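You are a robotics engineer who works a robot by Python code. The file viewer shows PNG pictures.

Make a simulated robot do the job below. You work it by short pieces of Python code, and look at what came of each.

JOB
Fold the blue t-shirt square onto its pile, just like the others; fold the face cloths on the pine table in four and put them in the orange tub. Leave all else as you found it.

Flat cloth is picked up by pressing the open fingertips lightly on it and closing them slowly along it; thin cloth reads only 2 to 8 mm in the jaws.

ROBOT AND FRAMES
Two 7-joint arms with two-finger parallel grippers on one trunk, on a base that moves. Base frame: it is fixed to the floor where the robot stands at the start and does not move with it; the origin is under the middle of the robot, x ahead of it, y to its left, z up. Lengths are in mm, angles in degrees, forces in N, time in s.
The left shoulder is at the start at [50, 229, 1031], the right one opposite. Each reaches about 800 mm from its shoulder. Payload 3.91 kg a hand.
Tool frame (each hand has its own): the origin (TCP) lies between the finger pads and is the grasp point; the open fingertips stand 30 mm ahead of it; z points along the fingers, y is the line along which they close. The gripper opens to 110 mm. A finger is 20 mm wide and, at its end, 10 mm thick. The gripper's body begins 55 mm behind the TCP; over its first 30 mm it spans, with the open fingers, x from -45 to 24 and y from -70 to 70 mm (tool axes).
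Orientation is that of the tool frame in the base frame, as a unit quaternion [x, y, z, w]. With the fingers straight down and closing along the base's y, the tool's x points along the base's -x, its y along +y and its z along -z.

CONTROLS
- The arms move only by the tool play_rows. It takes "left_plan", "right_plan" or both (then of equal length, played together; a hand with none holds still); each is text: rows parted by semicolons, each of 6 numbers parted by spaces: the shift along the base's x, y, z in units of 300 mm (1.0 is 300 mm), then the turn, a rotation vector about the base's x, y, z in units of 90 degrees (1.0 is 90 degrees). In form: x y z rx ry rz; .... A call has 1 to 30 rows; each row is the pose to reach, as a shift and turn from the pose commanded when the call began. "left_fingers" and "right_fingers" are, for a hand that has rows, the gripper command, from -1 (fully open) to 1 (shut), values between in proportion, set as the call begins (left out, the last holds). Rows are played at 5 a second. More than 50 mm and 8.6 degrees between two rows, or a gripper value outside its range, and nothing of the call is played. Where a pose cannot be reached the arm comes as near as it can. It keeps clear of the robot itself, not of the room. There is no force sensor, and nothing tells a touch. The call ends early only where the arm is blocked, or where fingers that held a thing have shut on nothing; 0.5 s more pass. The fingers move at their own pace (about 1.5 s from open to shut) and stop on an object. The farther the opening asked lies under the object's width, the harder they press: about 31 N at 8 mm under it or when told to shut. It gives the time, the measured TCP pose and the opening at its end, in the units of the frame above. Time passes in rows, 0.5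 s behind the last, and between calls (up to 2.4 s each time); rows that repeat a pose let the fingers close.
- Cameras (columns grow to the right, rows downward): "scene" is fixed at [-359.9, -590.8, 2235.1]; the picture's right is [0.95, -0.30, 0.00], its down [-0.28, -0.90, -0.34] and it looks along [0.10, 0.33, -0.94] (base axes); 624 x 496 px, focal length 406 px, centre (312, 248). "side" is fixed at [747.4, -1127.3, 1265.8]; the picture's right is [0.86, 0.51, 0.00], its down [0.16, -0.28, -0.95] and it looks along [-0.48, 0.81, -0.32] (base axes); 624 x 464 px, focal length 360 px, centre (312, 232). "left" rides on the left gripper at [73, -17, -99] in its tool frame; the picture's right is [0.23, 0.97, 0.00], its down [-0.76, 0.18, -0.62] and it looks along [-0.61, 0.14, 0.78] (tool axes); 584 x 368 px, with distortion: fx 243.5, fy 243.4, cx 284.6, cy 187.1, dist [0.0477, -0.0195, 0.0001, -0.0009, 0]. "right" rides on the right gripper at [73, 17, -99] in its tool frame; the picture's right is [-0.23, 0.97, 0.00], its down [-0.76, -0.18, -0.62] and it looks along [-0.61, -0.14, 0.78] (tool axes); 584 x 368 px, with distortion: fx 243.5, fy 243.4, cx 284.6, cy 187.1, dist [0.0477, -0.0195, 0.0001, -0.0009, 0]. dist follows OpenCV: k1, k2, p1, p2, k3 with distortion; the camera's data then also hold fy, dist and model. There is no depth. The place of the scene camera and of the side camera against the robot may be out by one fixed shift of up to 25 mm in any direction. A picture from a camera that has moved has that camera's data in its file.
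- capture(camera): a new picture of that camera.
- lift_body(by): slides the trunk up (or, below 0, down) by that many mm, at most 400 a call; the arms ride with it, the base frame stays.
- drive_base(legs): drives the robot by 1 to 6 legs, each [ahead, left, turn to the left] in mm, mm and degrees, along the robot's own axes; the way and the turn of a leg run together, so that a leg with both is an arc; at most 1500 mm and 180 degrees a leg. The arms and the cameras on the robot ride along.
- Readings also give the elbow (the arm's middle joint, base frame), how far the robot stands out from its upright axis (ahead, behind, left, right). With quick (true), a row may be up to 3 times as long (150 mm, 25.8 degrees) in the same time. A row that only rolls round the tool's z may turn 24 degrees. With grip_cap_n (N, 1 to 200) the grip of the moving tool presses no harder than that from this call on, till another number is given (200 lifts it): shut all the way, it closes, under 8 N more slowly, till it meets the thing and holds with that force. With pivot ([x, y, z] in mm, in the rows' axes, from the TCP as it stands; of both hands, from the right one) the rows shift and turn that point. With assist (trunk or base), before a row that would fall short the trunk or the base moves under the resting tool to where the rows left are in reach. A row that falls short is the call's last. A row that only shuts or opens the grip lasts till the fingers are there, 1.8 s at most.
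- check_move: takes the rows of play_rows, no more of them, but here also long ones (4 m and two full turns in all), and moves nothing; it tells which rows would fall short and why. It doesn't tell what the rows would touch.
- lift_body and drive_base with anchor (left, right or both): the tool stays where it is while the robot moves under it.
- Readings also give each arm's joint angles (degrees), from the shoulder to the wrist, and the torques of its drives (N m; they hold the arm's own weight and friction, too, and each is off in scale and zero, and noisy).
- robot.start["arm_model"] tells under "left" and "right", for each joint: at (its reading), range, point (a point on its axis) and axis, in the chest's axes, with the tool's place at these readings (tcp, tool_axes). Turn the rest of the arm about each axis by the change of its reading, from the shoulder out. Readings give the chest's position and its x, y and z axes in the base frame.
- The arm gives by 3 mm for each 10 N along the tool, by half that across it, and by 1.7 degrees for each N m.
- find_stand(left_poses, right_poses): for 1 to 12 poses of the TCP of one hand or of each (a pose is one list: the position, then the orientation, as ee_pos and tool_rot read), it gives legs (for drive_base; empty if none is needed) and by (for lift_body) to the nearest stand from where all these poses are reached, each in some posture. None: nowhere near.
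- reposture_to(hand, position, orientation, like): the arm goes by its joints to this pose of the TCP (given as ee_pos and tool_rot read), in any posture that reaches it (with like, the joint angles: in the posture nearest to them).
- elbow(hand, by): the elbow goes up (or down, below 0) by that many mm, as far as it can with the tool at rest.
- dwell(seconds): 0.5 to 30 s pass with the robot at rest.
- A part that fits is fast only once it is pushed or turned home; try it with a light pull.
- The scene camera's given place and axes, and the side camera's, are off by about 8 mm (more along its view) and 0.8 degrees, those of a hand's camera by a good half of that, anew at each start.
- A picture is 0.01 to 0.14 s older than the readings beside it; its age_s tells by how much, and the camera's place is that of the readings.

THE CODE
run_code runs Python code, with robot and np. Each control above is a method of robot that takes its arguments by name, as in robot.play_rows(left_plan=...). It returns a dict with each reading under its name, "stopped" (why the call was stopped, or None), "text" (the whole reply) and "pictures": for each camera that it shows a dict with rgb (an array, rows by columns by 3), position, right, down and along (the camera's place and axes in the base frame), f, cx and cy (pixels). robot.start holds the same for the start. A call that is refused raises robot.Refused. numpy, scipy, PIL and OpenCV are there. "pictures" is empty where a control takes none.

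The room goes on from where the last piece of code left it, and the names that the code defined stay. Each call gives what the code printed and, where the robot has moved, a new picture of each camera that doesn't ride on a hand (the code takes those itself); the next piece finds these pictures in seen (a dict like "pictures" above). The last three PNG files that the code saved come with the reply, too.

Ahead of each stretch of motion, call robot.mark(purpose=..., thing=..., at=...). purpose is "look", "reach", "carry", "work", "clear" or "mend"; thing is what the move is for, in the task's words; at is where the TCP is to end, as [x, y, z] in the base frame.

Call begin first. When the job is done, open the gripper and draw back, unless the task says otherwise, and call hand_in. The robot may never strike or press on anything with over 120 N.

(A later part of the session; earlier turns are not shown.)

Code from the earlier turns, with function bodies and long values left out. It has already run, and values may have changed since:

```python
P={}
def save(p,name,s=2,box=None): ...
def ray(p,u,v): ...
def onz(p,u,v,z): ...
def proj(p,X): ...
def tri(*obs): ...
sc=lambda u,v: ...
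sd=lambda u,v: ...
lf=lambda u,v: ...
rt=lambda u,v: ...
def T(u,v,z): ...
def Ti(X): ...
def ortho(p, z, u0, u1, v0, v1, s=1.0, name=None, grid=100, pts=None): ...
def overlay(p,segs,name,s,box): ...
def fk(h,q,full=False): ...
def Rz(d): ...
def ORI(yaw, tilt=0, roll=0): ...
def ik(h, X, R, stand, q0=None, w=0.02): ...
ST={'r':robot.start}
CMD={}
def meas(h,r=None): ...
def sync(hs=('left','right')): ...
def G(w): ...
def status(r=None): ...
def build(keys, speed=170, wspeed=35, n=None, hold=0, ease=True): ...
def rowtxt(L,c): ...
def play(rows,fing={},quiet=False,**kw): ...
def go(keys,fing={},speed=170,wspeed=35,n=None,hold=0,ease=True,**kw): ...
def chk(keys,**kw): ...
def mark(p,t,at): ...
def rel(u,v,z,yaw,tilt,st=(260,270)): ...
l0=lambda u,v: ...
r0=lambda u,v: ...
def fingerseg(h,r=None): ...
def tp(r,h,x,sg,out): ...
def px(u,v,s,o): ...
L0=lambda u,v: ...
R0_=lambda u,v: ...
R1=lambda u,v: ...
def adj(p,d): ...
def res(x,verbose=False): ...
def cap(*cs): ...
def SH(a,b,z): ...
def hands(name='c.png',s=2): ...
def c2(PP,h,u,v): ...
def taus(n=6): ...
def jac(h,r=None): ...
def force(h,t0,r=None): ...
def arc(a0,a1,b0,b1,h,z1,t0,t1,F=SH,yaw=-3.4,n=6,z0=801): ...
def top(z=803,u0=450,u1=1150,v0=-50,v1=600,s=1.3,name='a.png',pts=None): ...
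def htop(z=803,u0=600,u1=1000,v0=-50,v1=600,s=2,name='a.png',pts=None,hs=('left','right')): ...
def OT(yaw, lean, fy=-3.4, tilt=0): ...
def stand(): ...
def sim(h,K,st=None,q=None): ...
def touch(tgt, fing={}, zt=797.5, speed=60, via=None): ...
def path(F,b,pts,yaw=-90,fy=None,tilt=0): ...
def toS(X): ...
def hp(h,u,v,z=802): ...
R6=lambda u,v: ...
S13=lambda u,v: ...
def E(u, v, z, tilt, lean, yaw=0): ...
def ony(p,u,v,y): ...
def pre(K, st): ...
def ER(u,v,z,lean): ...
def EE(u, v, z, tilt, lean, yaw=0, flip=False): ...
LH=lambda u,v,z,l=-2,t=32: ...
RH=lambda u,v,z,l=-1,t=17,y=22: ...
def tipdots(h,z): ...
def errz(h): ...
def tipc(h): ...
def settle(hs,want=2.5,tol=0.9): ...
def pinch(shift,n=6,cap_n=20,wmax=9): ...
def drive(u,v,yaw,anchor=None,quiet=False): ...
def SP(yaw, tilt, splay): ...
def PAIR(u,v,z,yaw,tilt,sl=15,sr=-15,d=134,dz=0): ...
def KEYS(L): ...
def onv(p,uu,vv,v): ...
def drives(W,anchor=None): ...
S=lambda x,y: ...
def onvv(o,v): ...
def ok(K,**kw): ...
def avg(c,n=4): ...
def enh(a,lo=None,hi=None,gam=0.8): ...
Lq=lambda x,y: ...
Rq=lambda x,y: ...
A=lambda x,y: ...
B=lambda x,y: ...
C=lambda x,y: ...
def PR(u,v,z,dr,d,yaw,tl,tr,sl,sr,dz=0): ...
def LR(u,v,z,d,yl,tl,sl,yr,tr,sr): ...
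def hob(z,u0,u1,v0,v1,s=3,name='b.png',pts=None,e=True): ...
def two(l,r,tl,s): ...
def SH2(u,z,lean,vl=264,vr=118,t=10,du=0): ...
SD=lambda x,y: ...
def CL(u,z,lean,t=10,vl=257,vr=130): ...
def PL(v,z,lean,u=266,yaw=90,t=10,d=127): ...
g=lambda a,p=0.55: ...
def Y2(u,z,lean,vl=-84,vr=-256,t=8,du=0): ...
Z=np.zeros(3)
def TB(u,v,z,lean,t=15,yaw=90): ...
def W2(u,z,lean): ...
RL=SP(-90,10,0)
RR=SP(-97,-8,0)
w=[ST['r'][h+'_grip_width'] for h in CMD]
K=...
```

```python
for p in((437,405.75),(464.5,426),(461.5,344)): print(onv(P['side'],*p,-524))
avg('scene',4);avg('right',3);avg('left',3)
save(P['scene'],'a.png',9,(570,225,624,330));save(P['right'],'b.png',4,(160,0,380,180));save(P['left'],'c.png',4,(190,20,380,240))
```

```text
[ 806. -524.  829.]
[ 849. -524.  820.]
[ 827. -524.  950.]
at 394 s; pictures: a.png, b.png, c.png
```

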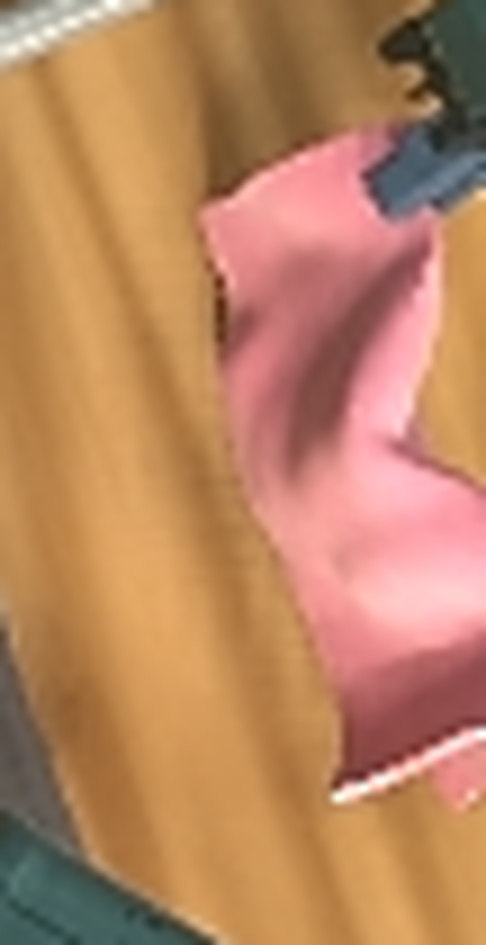

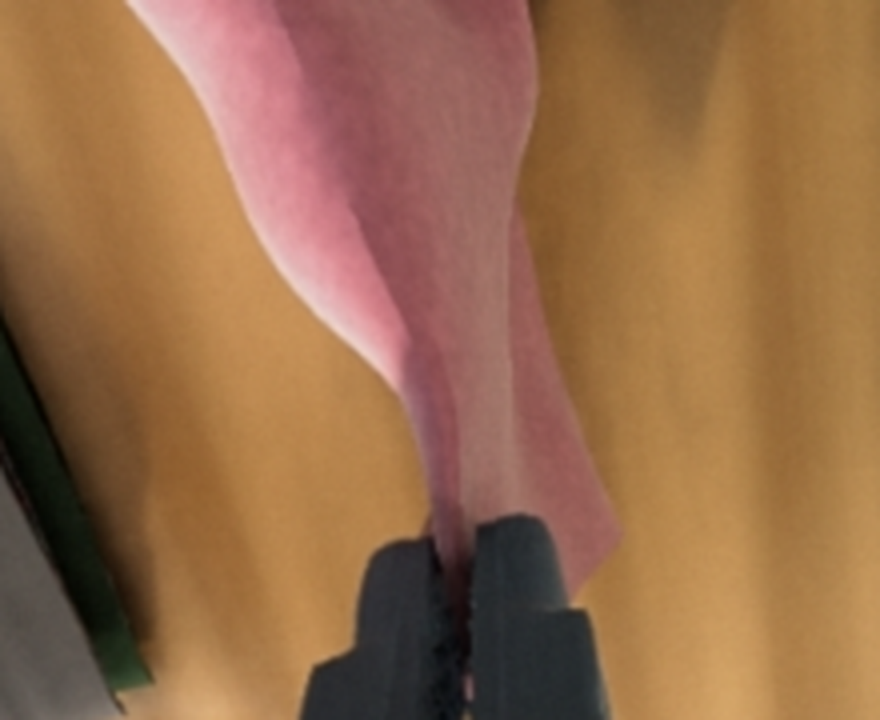

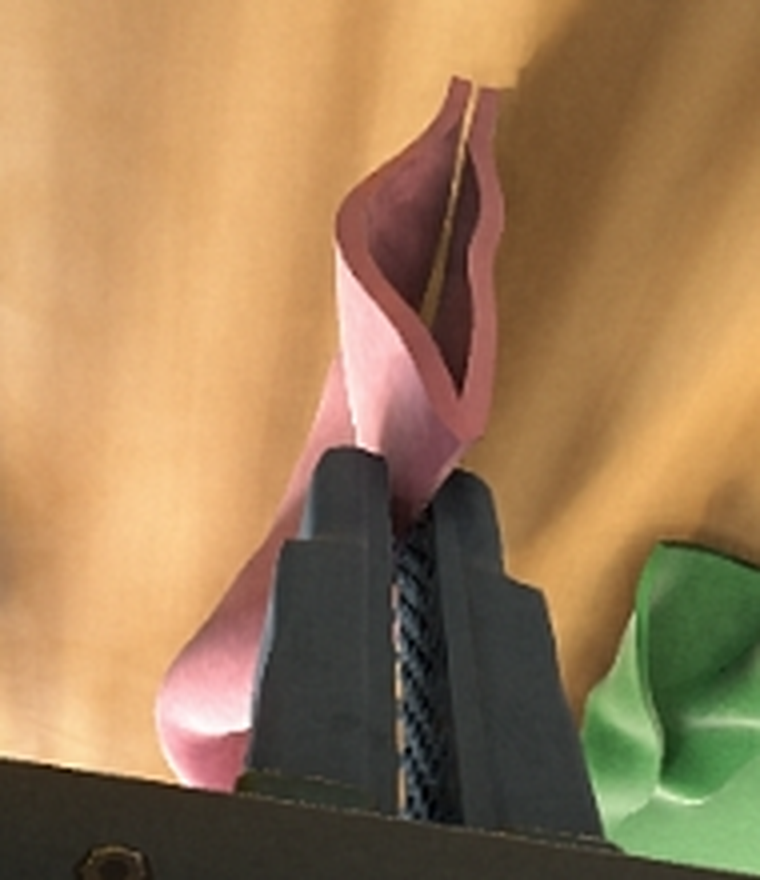

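```python
def K2_(u,z,lean,vc=-165,d=193,du=-2): return SH2(u,z,lean,vc+d/2,vc-d/2,8,du)
KA=[K2_(790,936,-3,-290,190),K2_(645,928,-10)]
KL=[K2_(660,903,-20),K2_(687,888,-30),K2_(733,846,-40),K2_(765,817,-45)]
if ok(KEYS(KA+KL)):
    mark('carry','pink face cloth',T(650,-65,958))
    go(KEYS(KA),speed=170)
    avg('scene',3);cap('side','left','right');hands('a.png',1.6);save(P['side'],'b.png',4,(380,200,580,360));save(P['scene'],'c.png',6,(520,130,624,290))
```

```text
every row is in reach
t 397.4 stopped None base [283.0, -337.3, -10.9] chest [ 345.3 -277.3 1089.2]
left tcp [650.9 -65.9 956.5] tip [645.8 -70.  927.2] err [ 0.7 -1.5 -0.8] ang 0.2 w 4.4 q [77.0, 62.6, -63.7, 130.3, 107.4, -101.3, -20.6] tau [8.24, 1.85, 5.14, -1.05, 0.34, -0.12, -0.19] elb [ 552.5  218.6 1061.9]
right tcp [ 647.3 -266.3  956.6] tip [ 642.1 -262.1  927.4] err [-0.9 -0.7 -0.7] ang 0.2 w 4.8 q [117.7, 17.6, -106.7, 115.3, -57.5, 64.8, -4.3] tau [10.94, -0.35, 5.22, -1.39, 0.31, -0.07, 0.03] elb [ 664.1 -582.  1225. ]
at 398 s; pictures: scene, side, a.png, b.png, c.png
```

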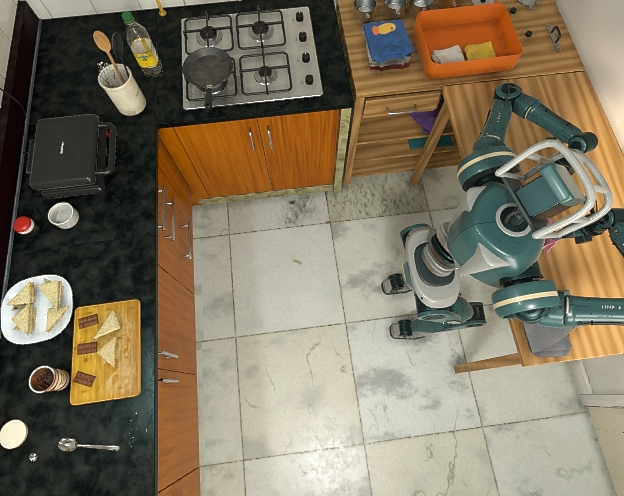

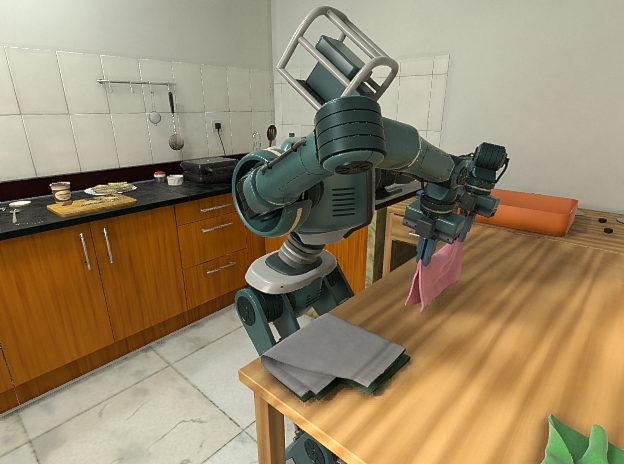

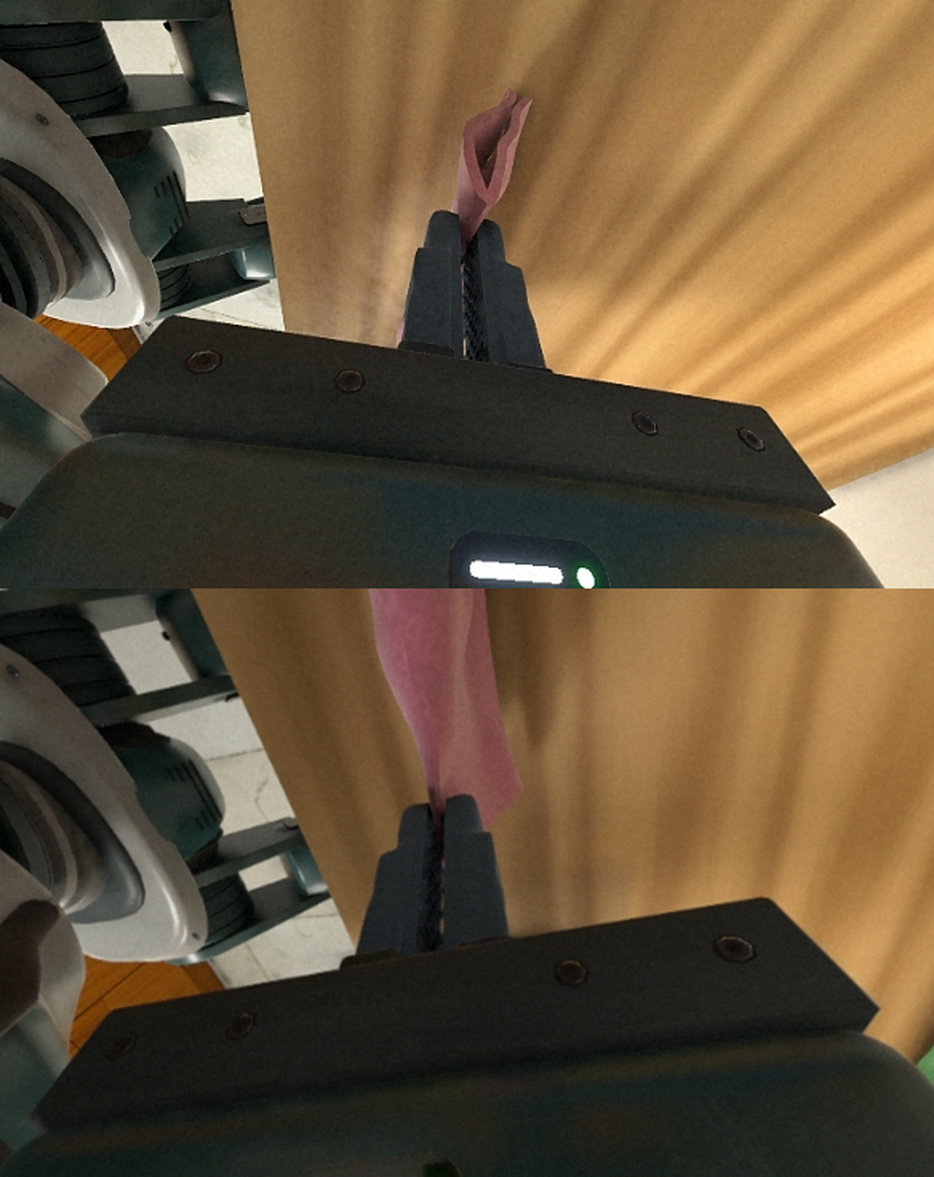

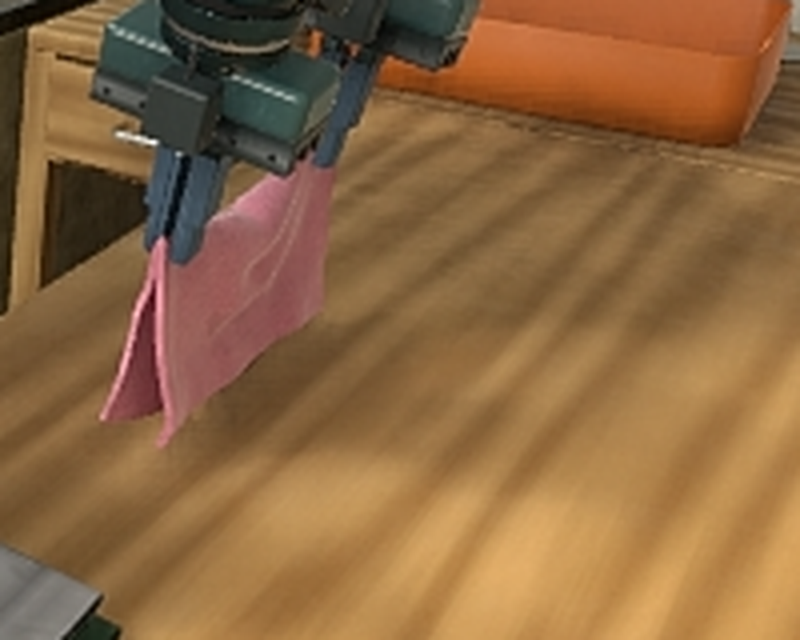

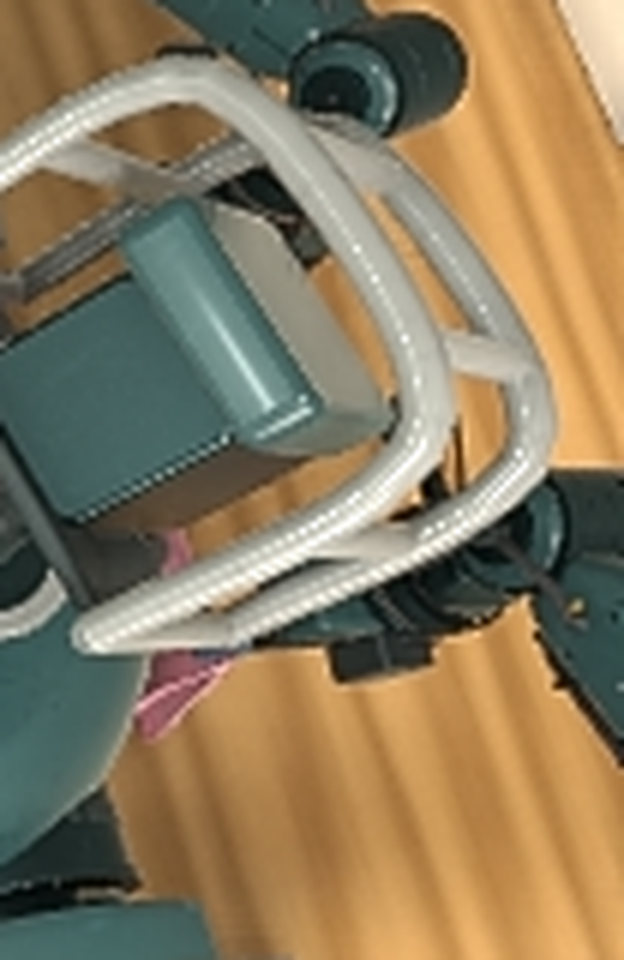

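```python
KL=[K2_(660,904,-20,d=197),K2_(688,888,-30,d=198),K2_(734,846,-40,d=198),K2_(767,817,-45,d=198)]
mark('work','pink face cloth',T(788,-63,838))
go(KEYS(KL),speed=120)
cap('scene','side','left','right');hands('a.png',1.6);save(P['side'],'b.png',4,(360,220,600,380))
hob(806,560,850,-330,0,2,'c.png',e=False)
```

```text
t 400.4 stopped None base [283.0, -337.3, -10.9] chest [ 345.4 -276.9 1088.3]
left tcp [788.9 -64.  837.5] tip [767.7 -67.  816.5] err [ 0.7 -1.  -0.5] ang 0.1 w 4.4 q [83.5, 30.8, -101.9, 63.0, 121.4, -109.1, -59.8] tau [14.78, 1.37, 5.49, -0.45, 0.44, -0.74, -0.16] elb [ 669.5   93.5 1053. ]
right tcp [ 786.4 -267.9  837.8] tip [ 765.2 -264.9  816.8] err [ 0.1 -0.9 -0.2] ang 0.1 w 4.4 q [85.3, -2.2, -110.2, 43.6, -43.0, 101.8, -50.3] tau [15.43, -2.03, 3.56, -0.71, 0.64, 0.71, -0.01] elb [ 702.6 -475.6 1056.1]
at 400 s; pictures: scene, side, a.png, b.png, c.png
```

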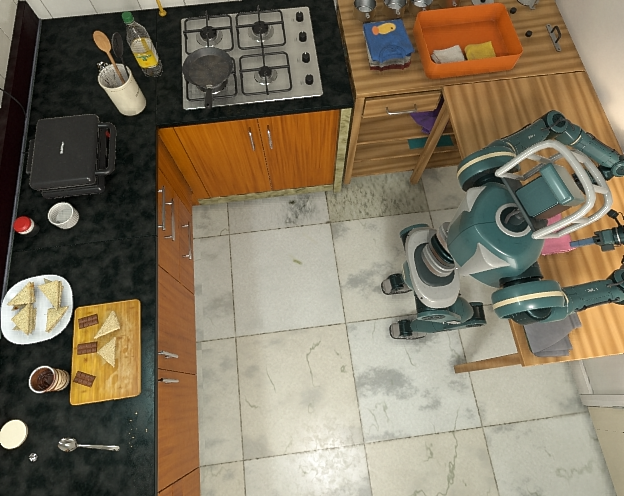

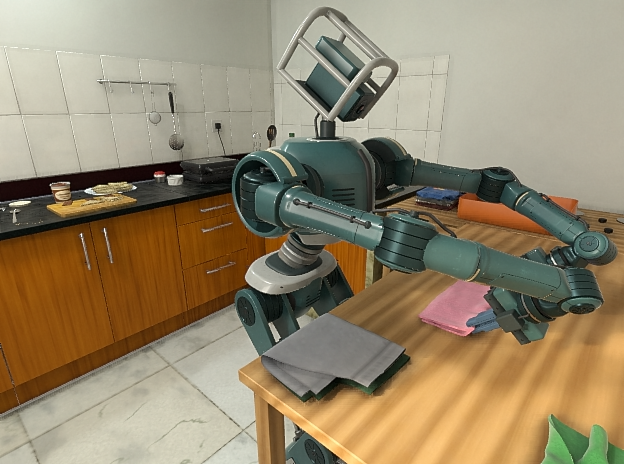

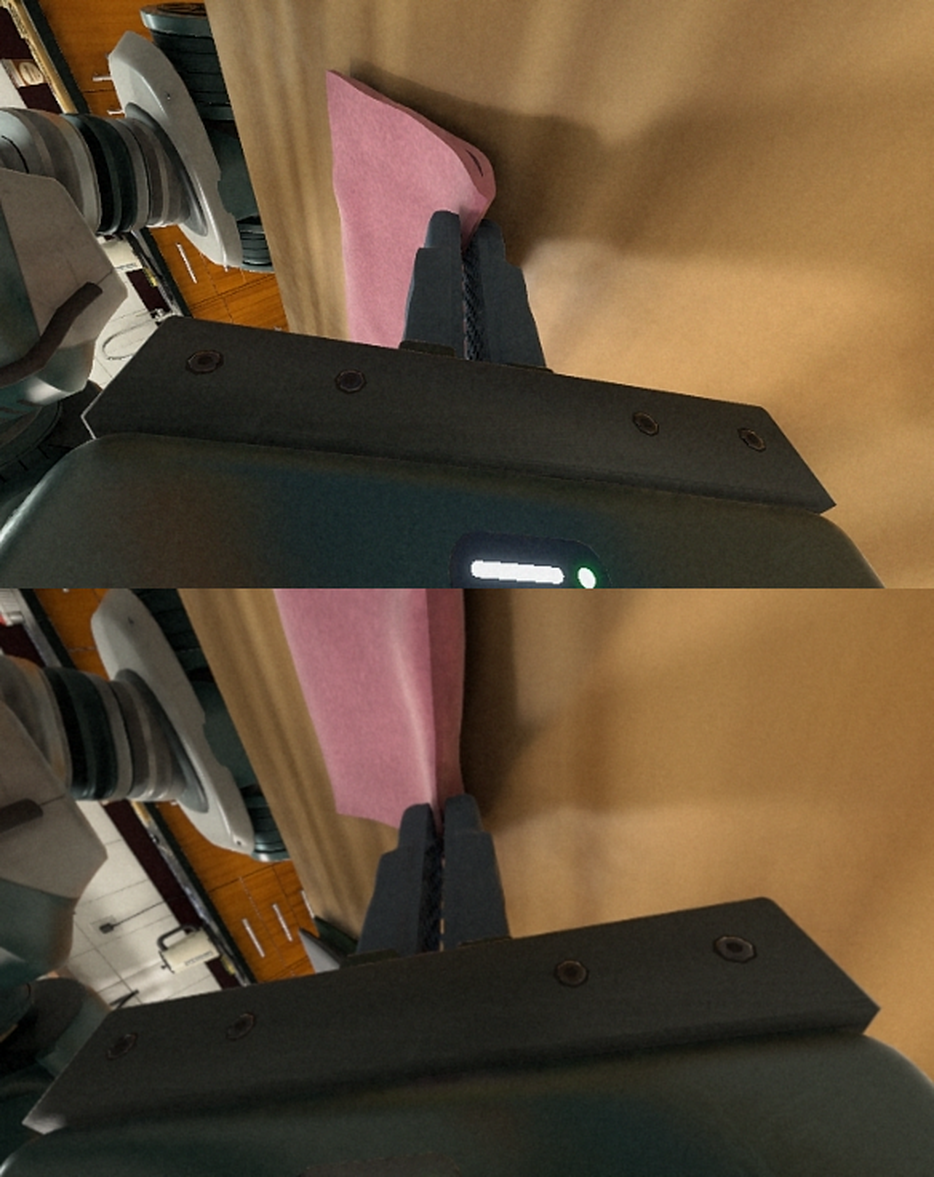

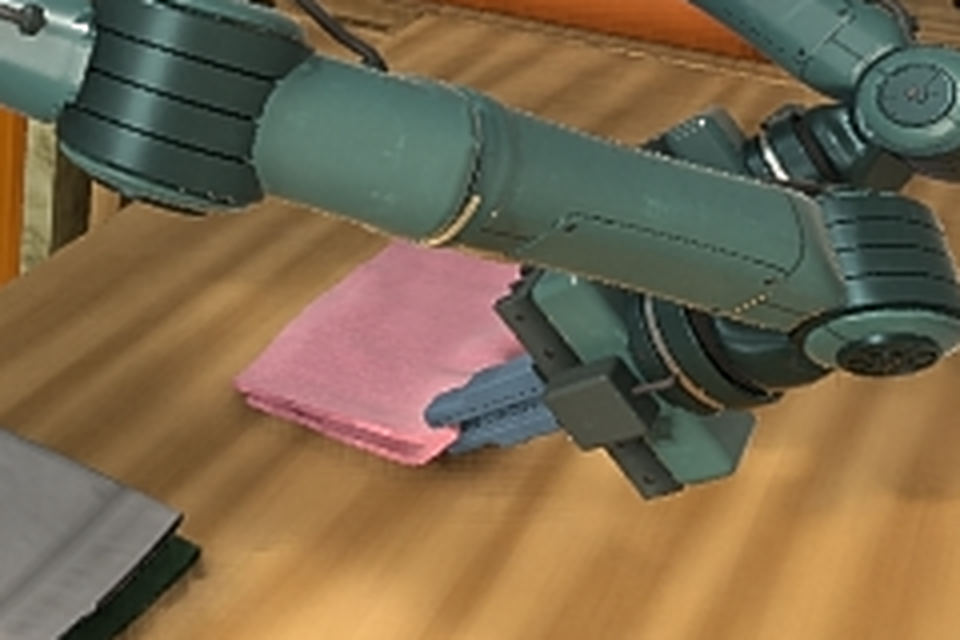

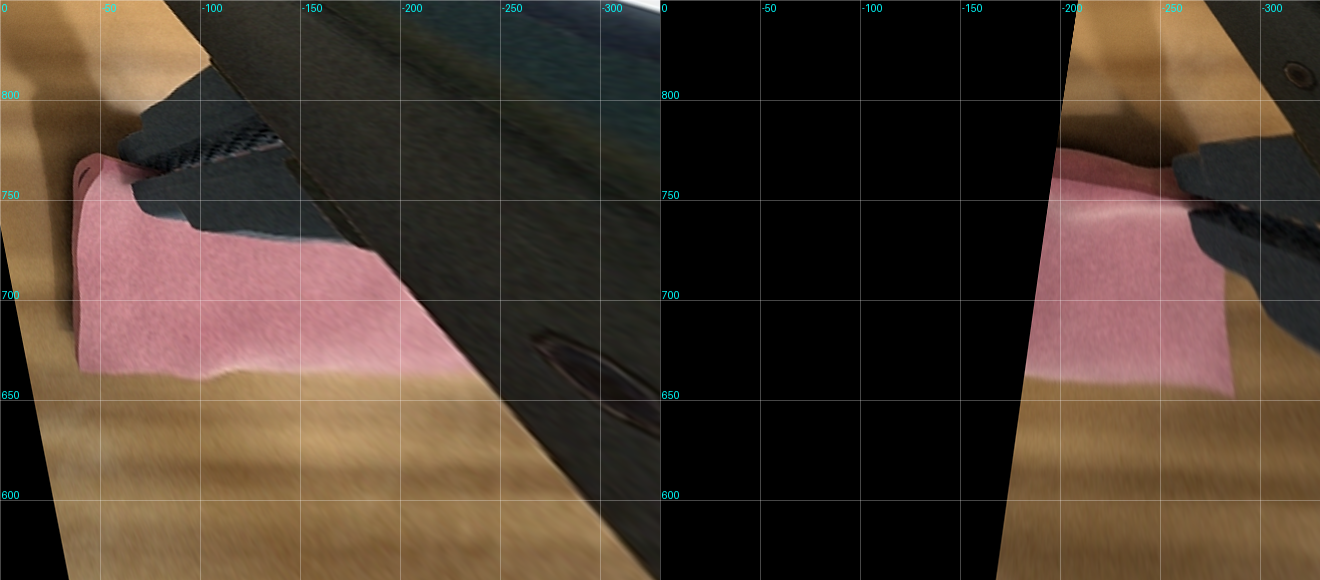

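```python
K1=KEYS([K2_(792,838,-42,d=198)])
K2={'left':[(T(825,-70,875),SP(-90,8,28)),(T(880,-110,900),SP(-90,9,10)),(T(905,-150,900),SP(-90,10,0))],
    'right':[(T(830,-275,878),SP(-90,-8,27)),(T(905,-370,898),SP(-90,-4,7)),(T(945,-440,875),SP(-90,0,0))]}
if ok({h:K1[h]+K2[h] for h in K1}):
    mark('clear','pink face cloth',T(812,-63,860))
    go(KEYS([K2_(768,817.5,-45,d=198)]),{'left':20,'right':20},n=1,quiet=True)
    go(K1,n=2,quiet=True)
    mark('reach','green face cloth',T(945,-440,905))
    go(K2,{'left':44,'right':32},speed=200,wspeed=42)
avg('side',3);cap('scene','left');avg('right',3);hands('a.png',1.6);save(P['side'],'b.png',7,(500,340,624,464))
hob(805,880,1150,-680,-370,2.6,'c.png',e=False)
```

```text
every row is in reach
t 404.2 stopped None base [283.0, -337.3, -10.9] chest [ 345.4 -276.8 1088.7]
left tcp [ 905.9 -145.8  929.9] tip [ 905.9 -151.   900.4] err [ 0.9 -1.   0.4] ang 0.2 w 44.2 q [96.7, 28.3, -96.1, 72.6, 103.8, -82.1, -46.4] tau [14.71, 0.93, 6.31, -0.96, 0.22, 0.02, -0.25] elb [ 676.1   81.4 1120.2]
right tcp [ 944.7 -440.7  905. ] tip [ 944.6 -440.8  875. ] err [-0.3 -0.7  0. ] ang 0.3 w 32.3 q [103.4, 18.3, -117.8, 57.4, -66.2, 78.2, -56.8] tau [16.24, -1.21, 3.78, -1.57, 0.07, 0.02, 0.11] elb [ 688.7 -587.5 1148.9]
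at 404 s; pictures: scene, side, a.png, b.png, c.png
```

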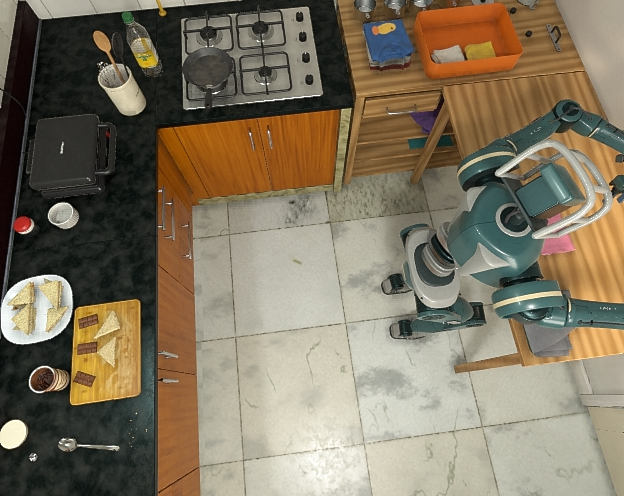

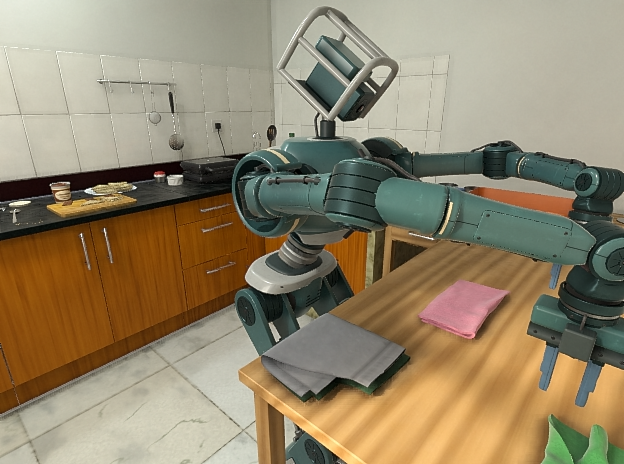

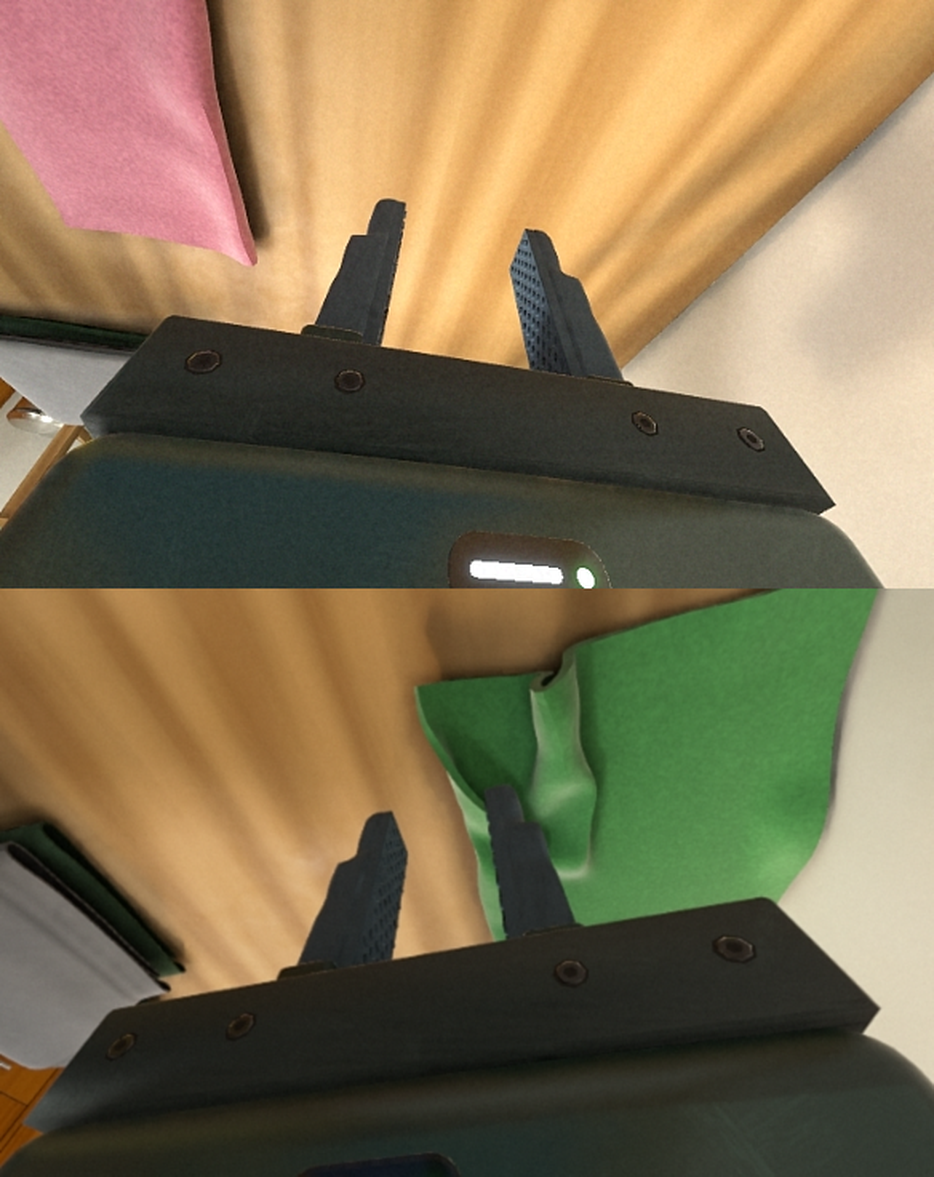

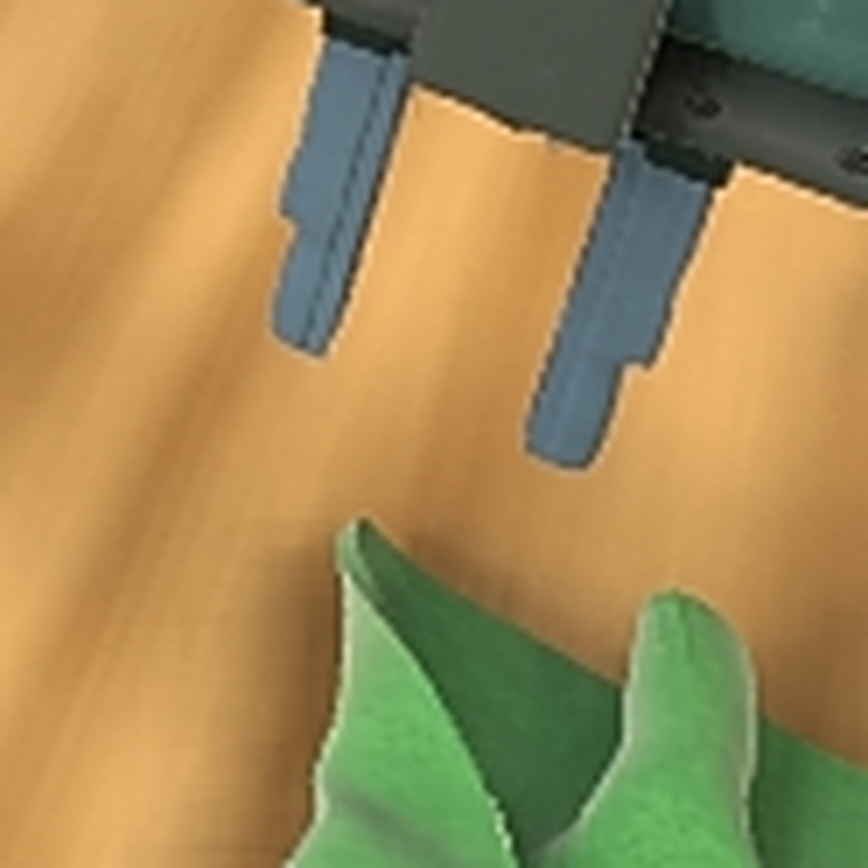

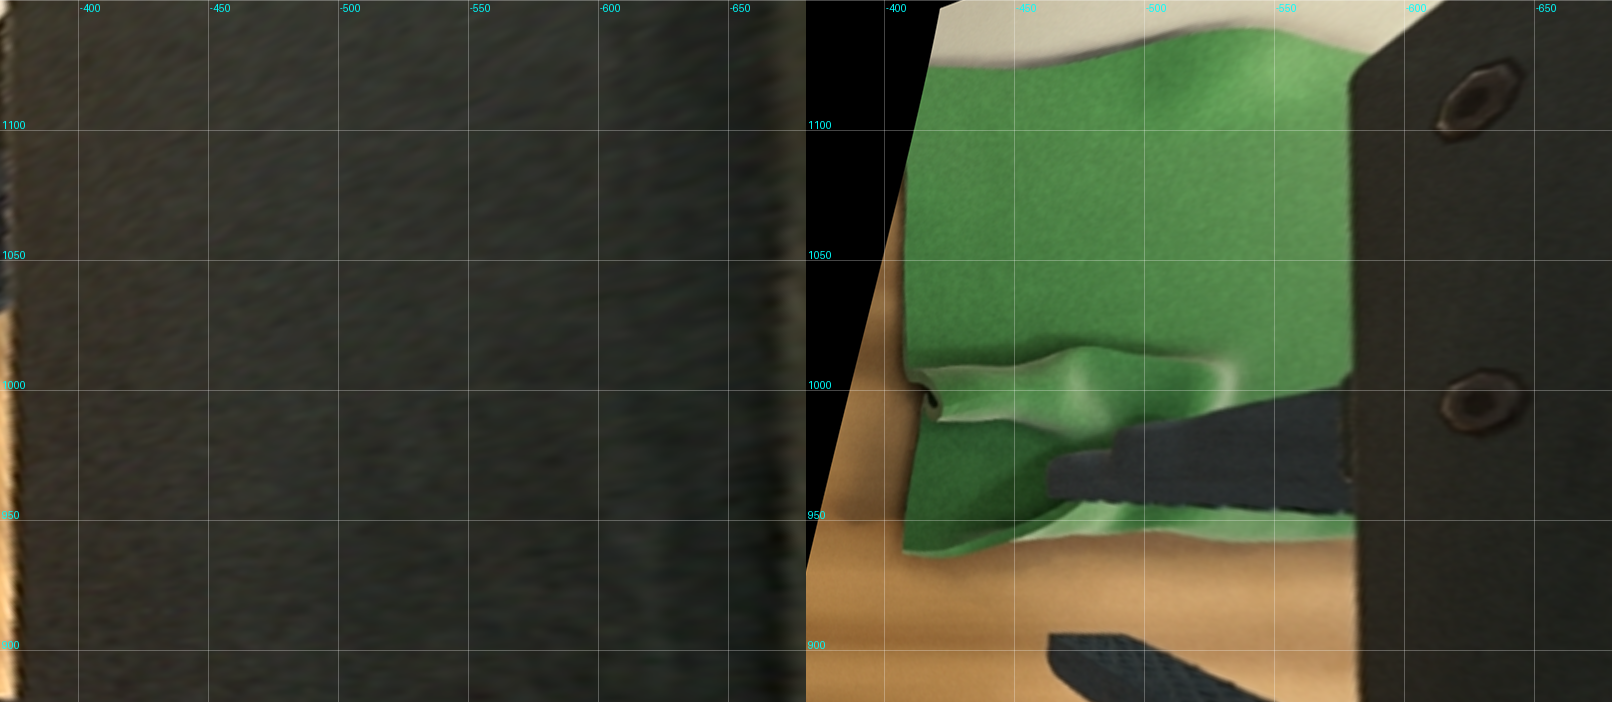

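```python
KD=[(T(915,-428,832),SP(-90,0,-12)),(T(860,-398,836),SP(-90,0,-24)),(T(792,-338,818),SP(-90,0,-35))]
K=[(T(950,-432,845),SP(-90,0,0)),(T(950,-432,805),SP(-90,0,0))]
if ok({'right':K+KD}):
    mark('reach','green face cloth',T(950,-432,835))
    go({'right':K},speed=100,quiet=True);print(errz('right'))
    cap('right','side');save(P['right'],'c.png',1.6)
    pinch({'right':Z},n=3,cap_n=20)
    cap('right','side');save(P['right'],'a.png',2);save(P['side'],'b.png',6,(500,340,624,464))
```

```text
every row is in reach
-0.2999999999999545
w {'right': 3.1} 407.6
at 408 s; pictures: scene, side, c.png, a.png, b.png
```

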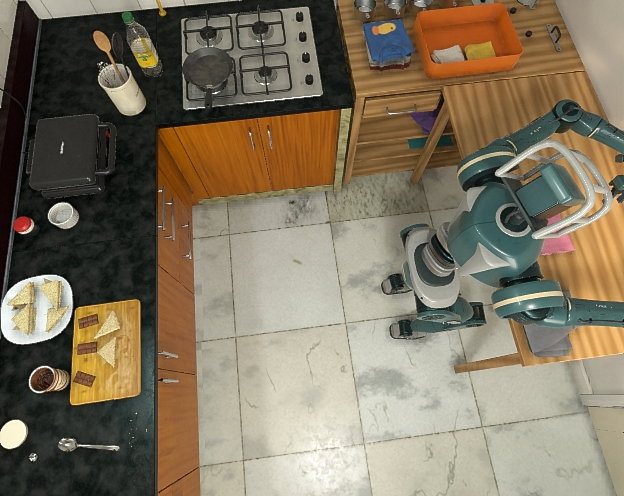

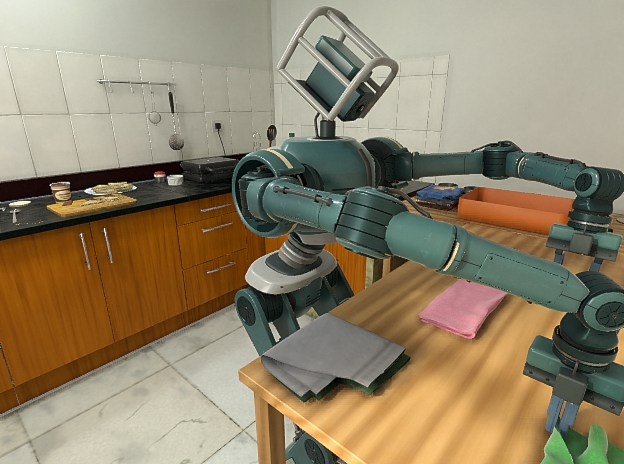

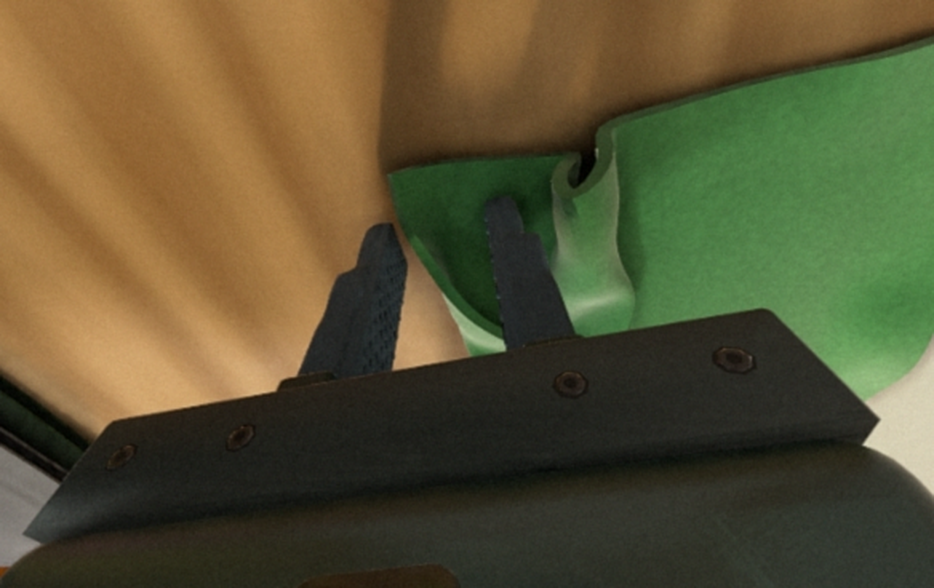

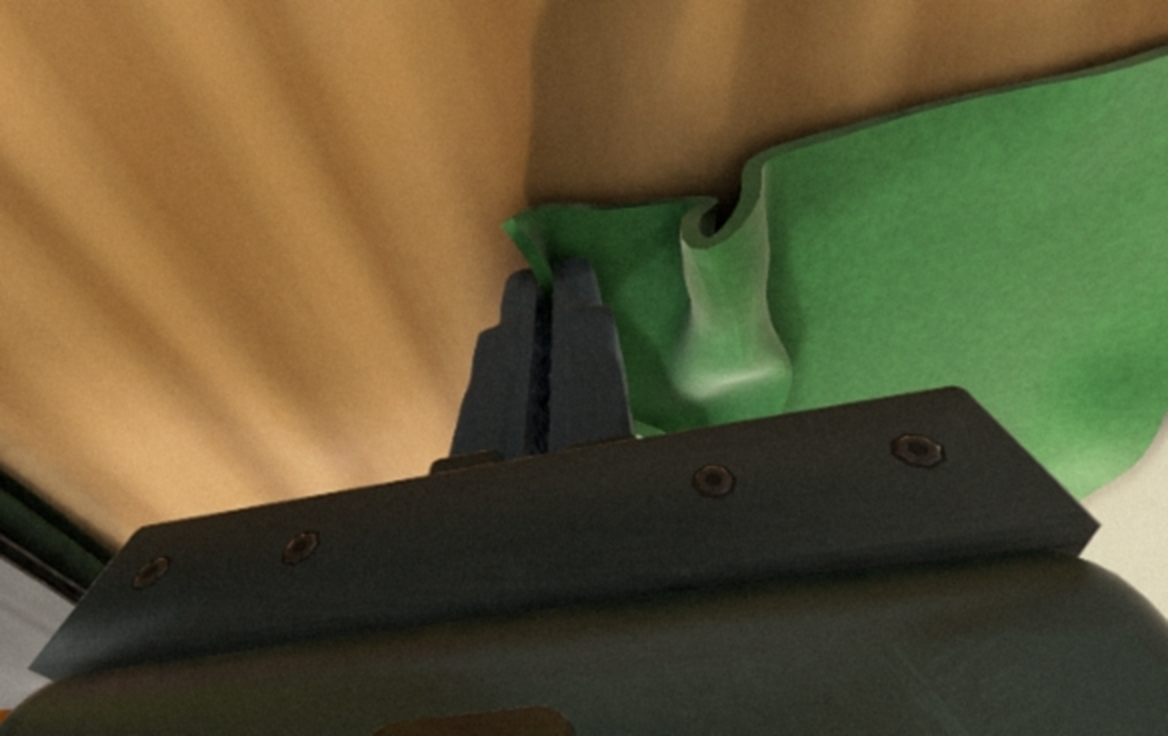

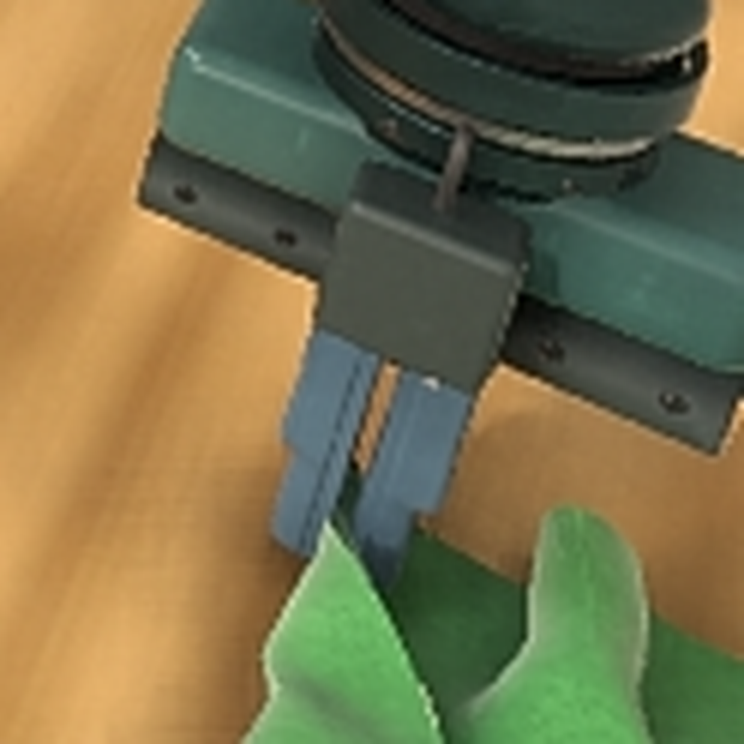

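```python
mark('work','green face cloth',T(775,-338,843))
go({'right':[(T(912,-428,838),SP(-90,0,-12)),(T(845,-392,845),SP(-90,0,-26))]},speed=120)
cap('right','side','left','scene');save(P['right'],'a.png',2);save(P['side'],'b.png',5,(440,320,624,464))
hob(805,740,1150,-680,-280,2,'c.png',e=False)
```

```text
t 409.5 stopped None base [283.0, -337.3, -10.9] chest [ 345.4 -277.1 1089.4]
left tcp [ 905.9 -145.7  929.1] tip [ 905.8 -151.   899.6] err [ 0.9 -0.9 -0.4] ang 0.2 w 44.2 q [96.6, 28.3, -96.2, 72.6, 103.8, -82.0, -46.4] tau [15.28, 0.48, 6.29, -1.01, 0.18, 0.0, -0.21] elb [ 676.1   81.4 1120.2]
right tcp [ 832.  -392.8  871.6] tip [ 845.1 -392.7  844.6] err [ 0.2 -0.8 -0.4] ang 0.1 w 3.1 q [113.0, 28.4, -126.4, 112.0, -108.9, 56.5, 0.0] tau [13.17, -1.96, 4.76, -0.09, -0.15, 0.17, 0.08] elb [ 658.1 -639.4 1187.8]
at 410 s; pictures: scene, side, a.png, b.png, c.png
```

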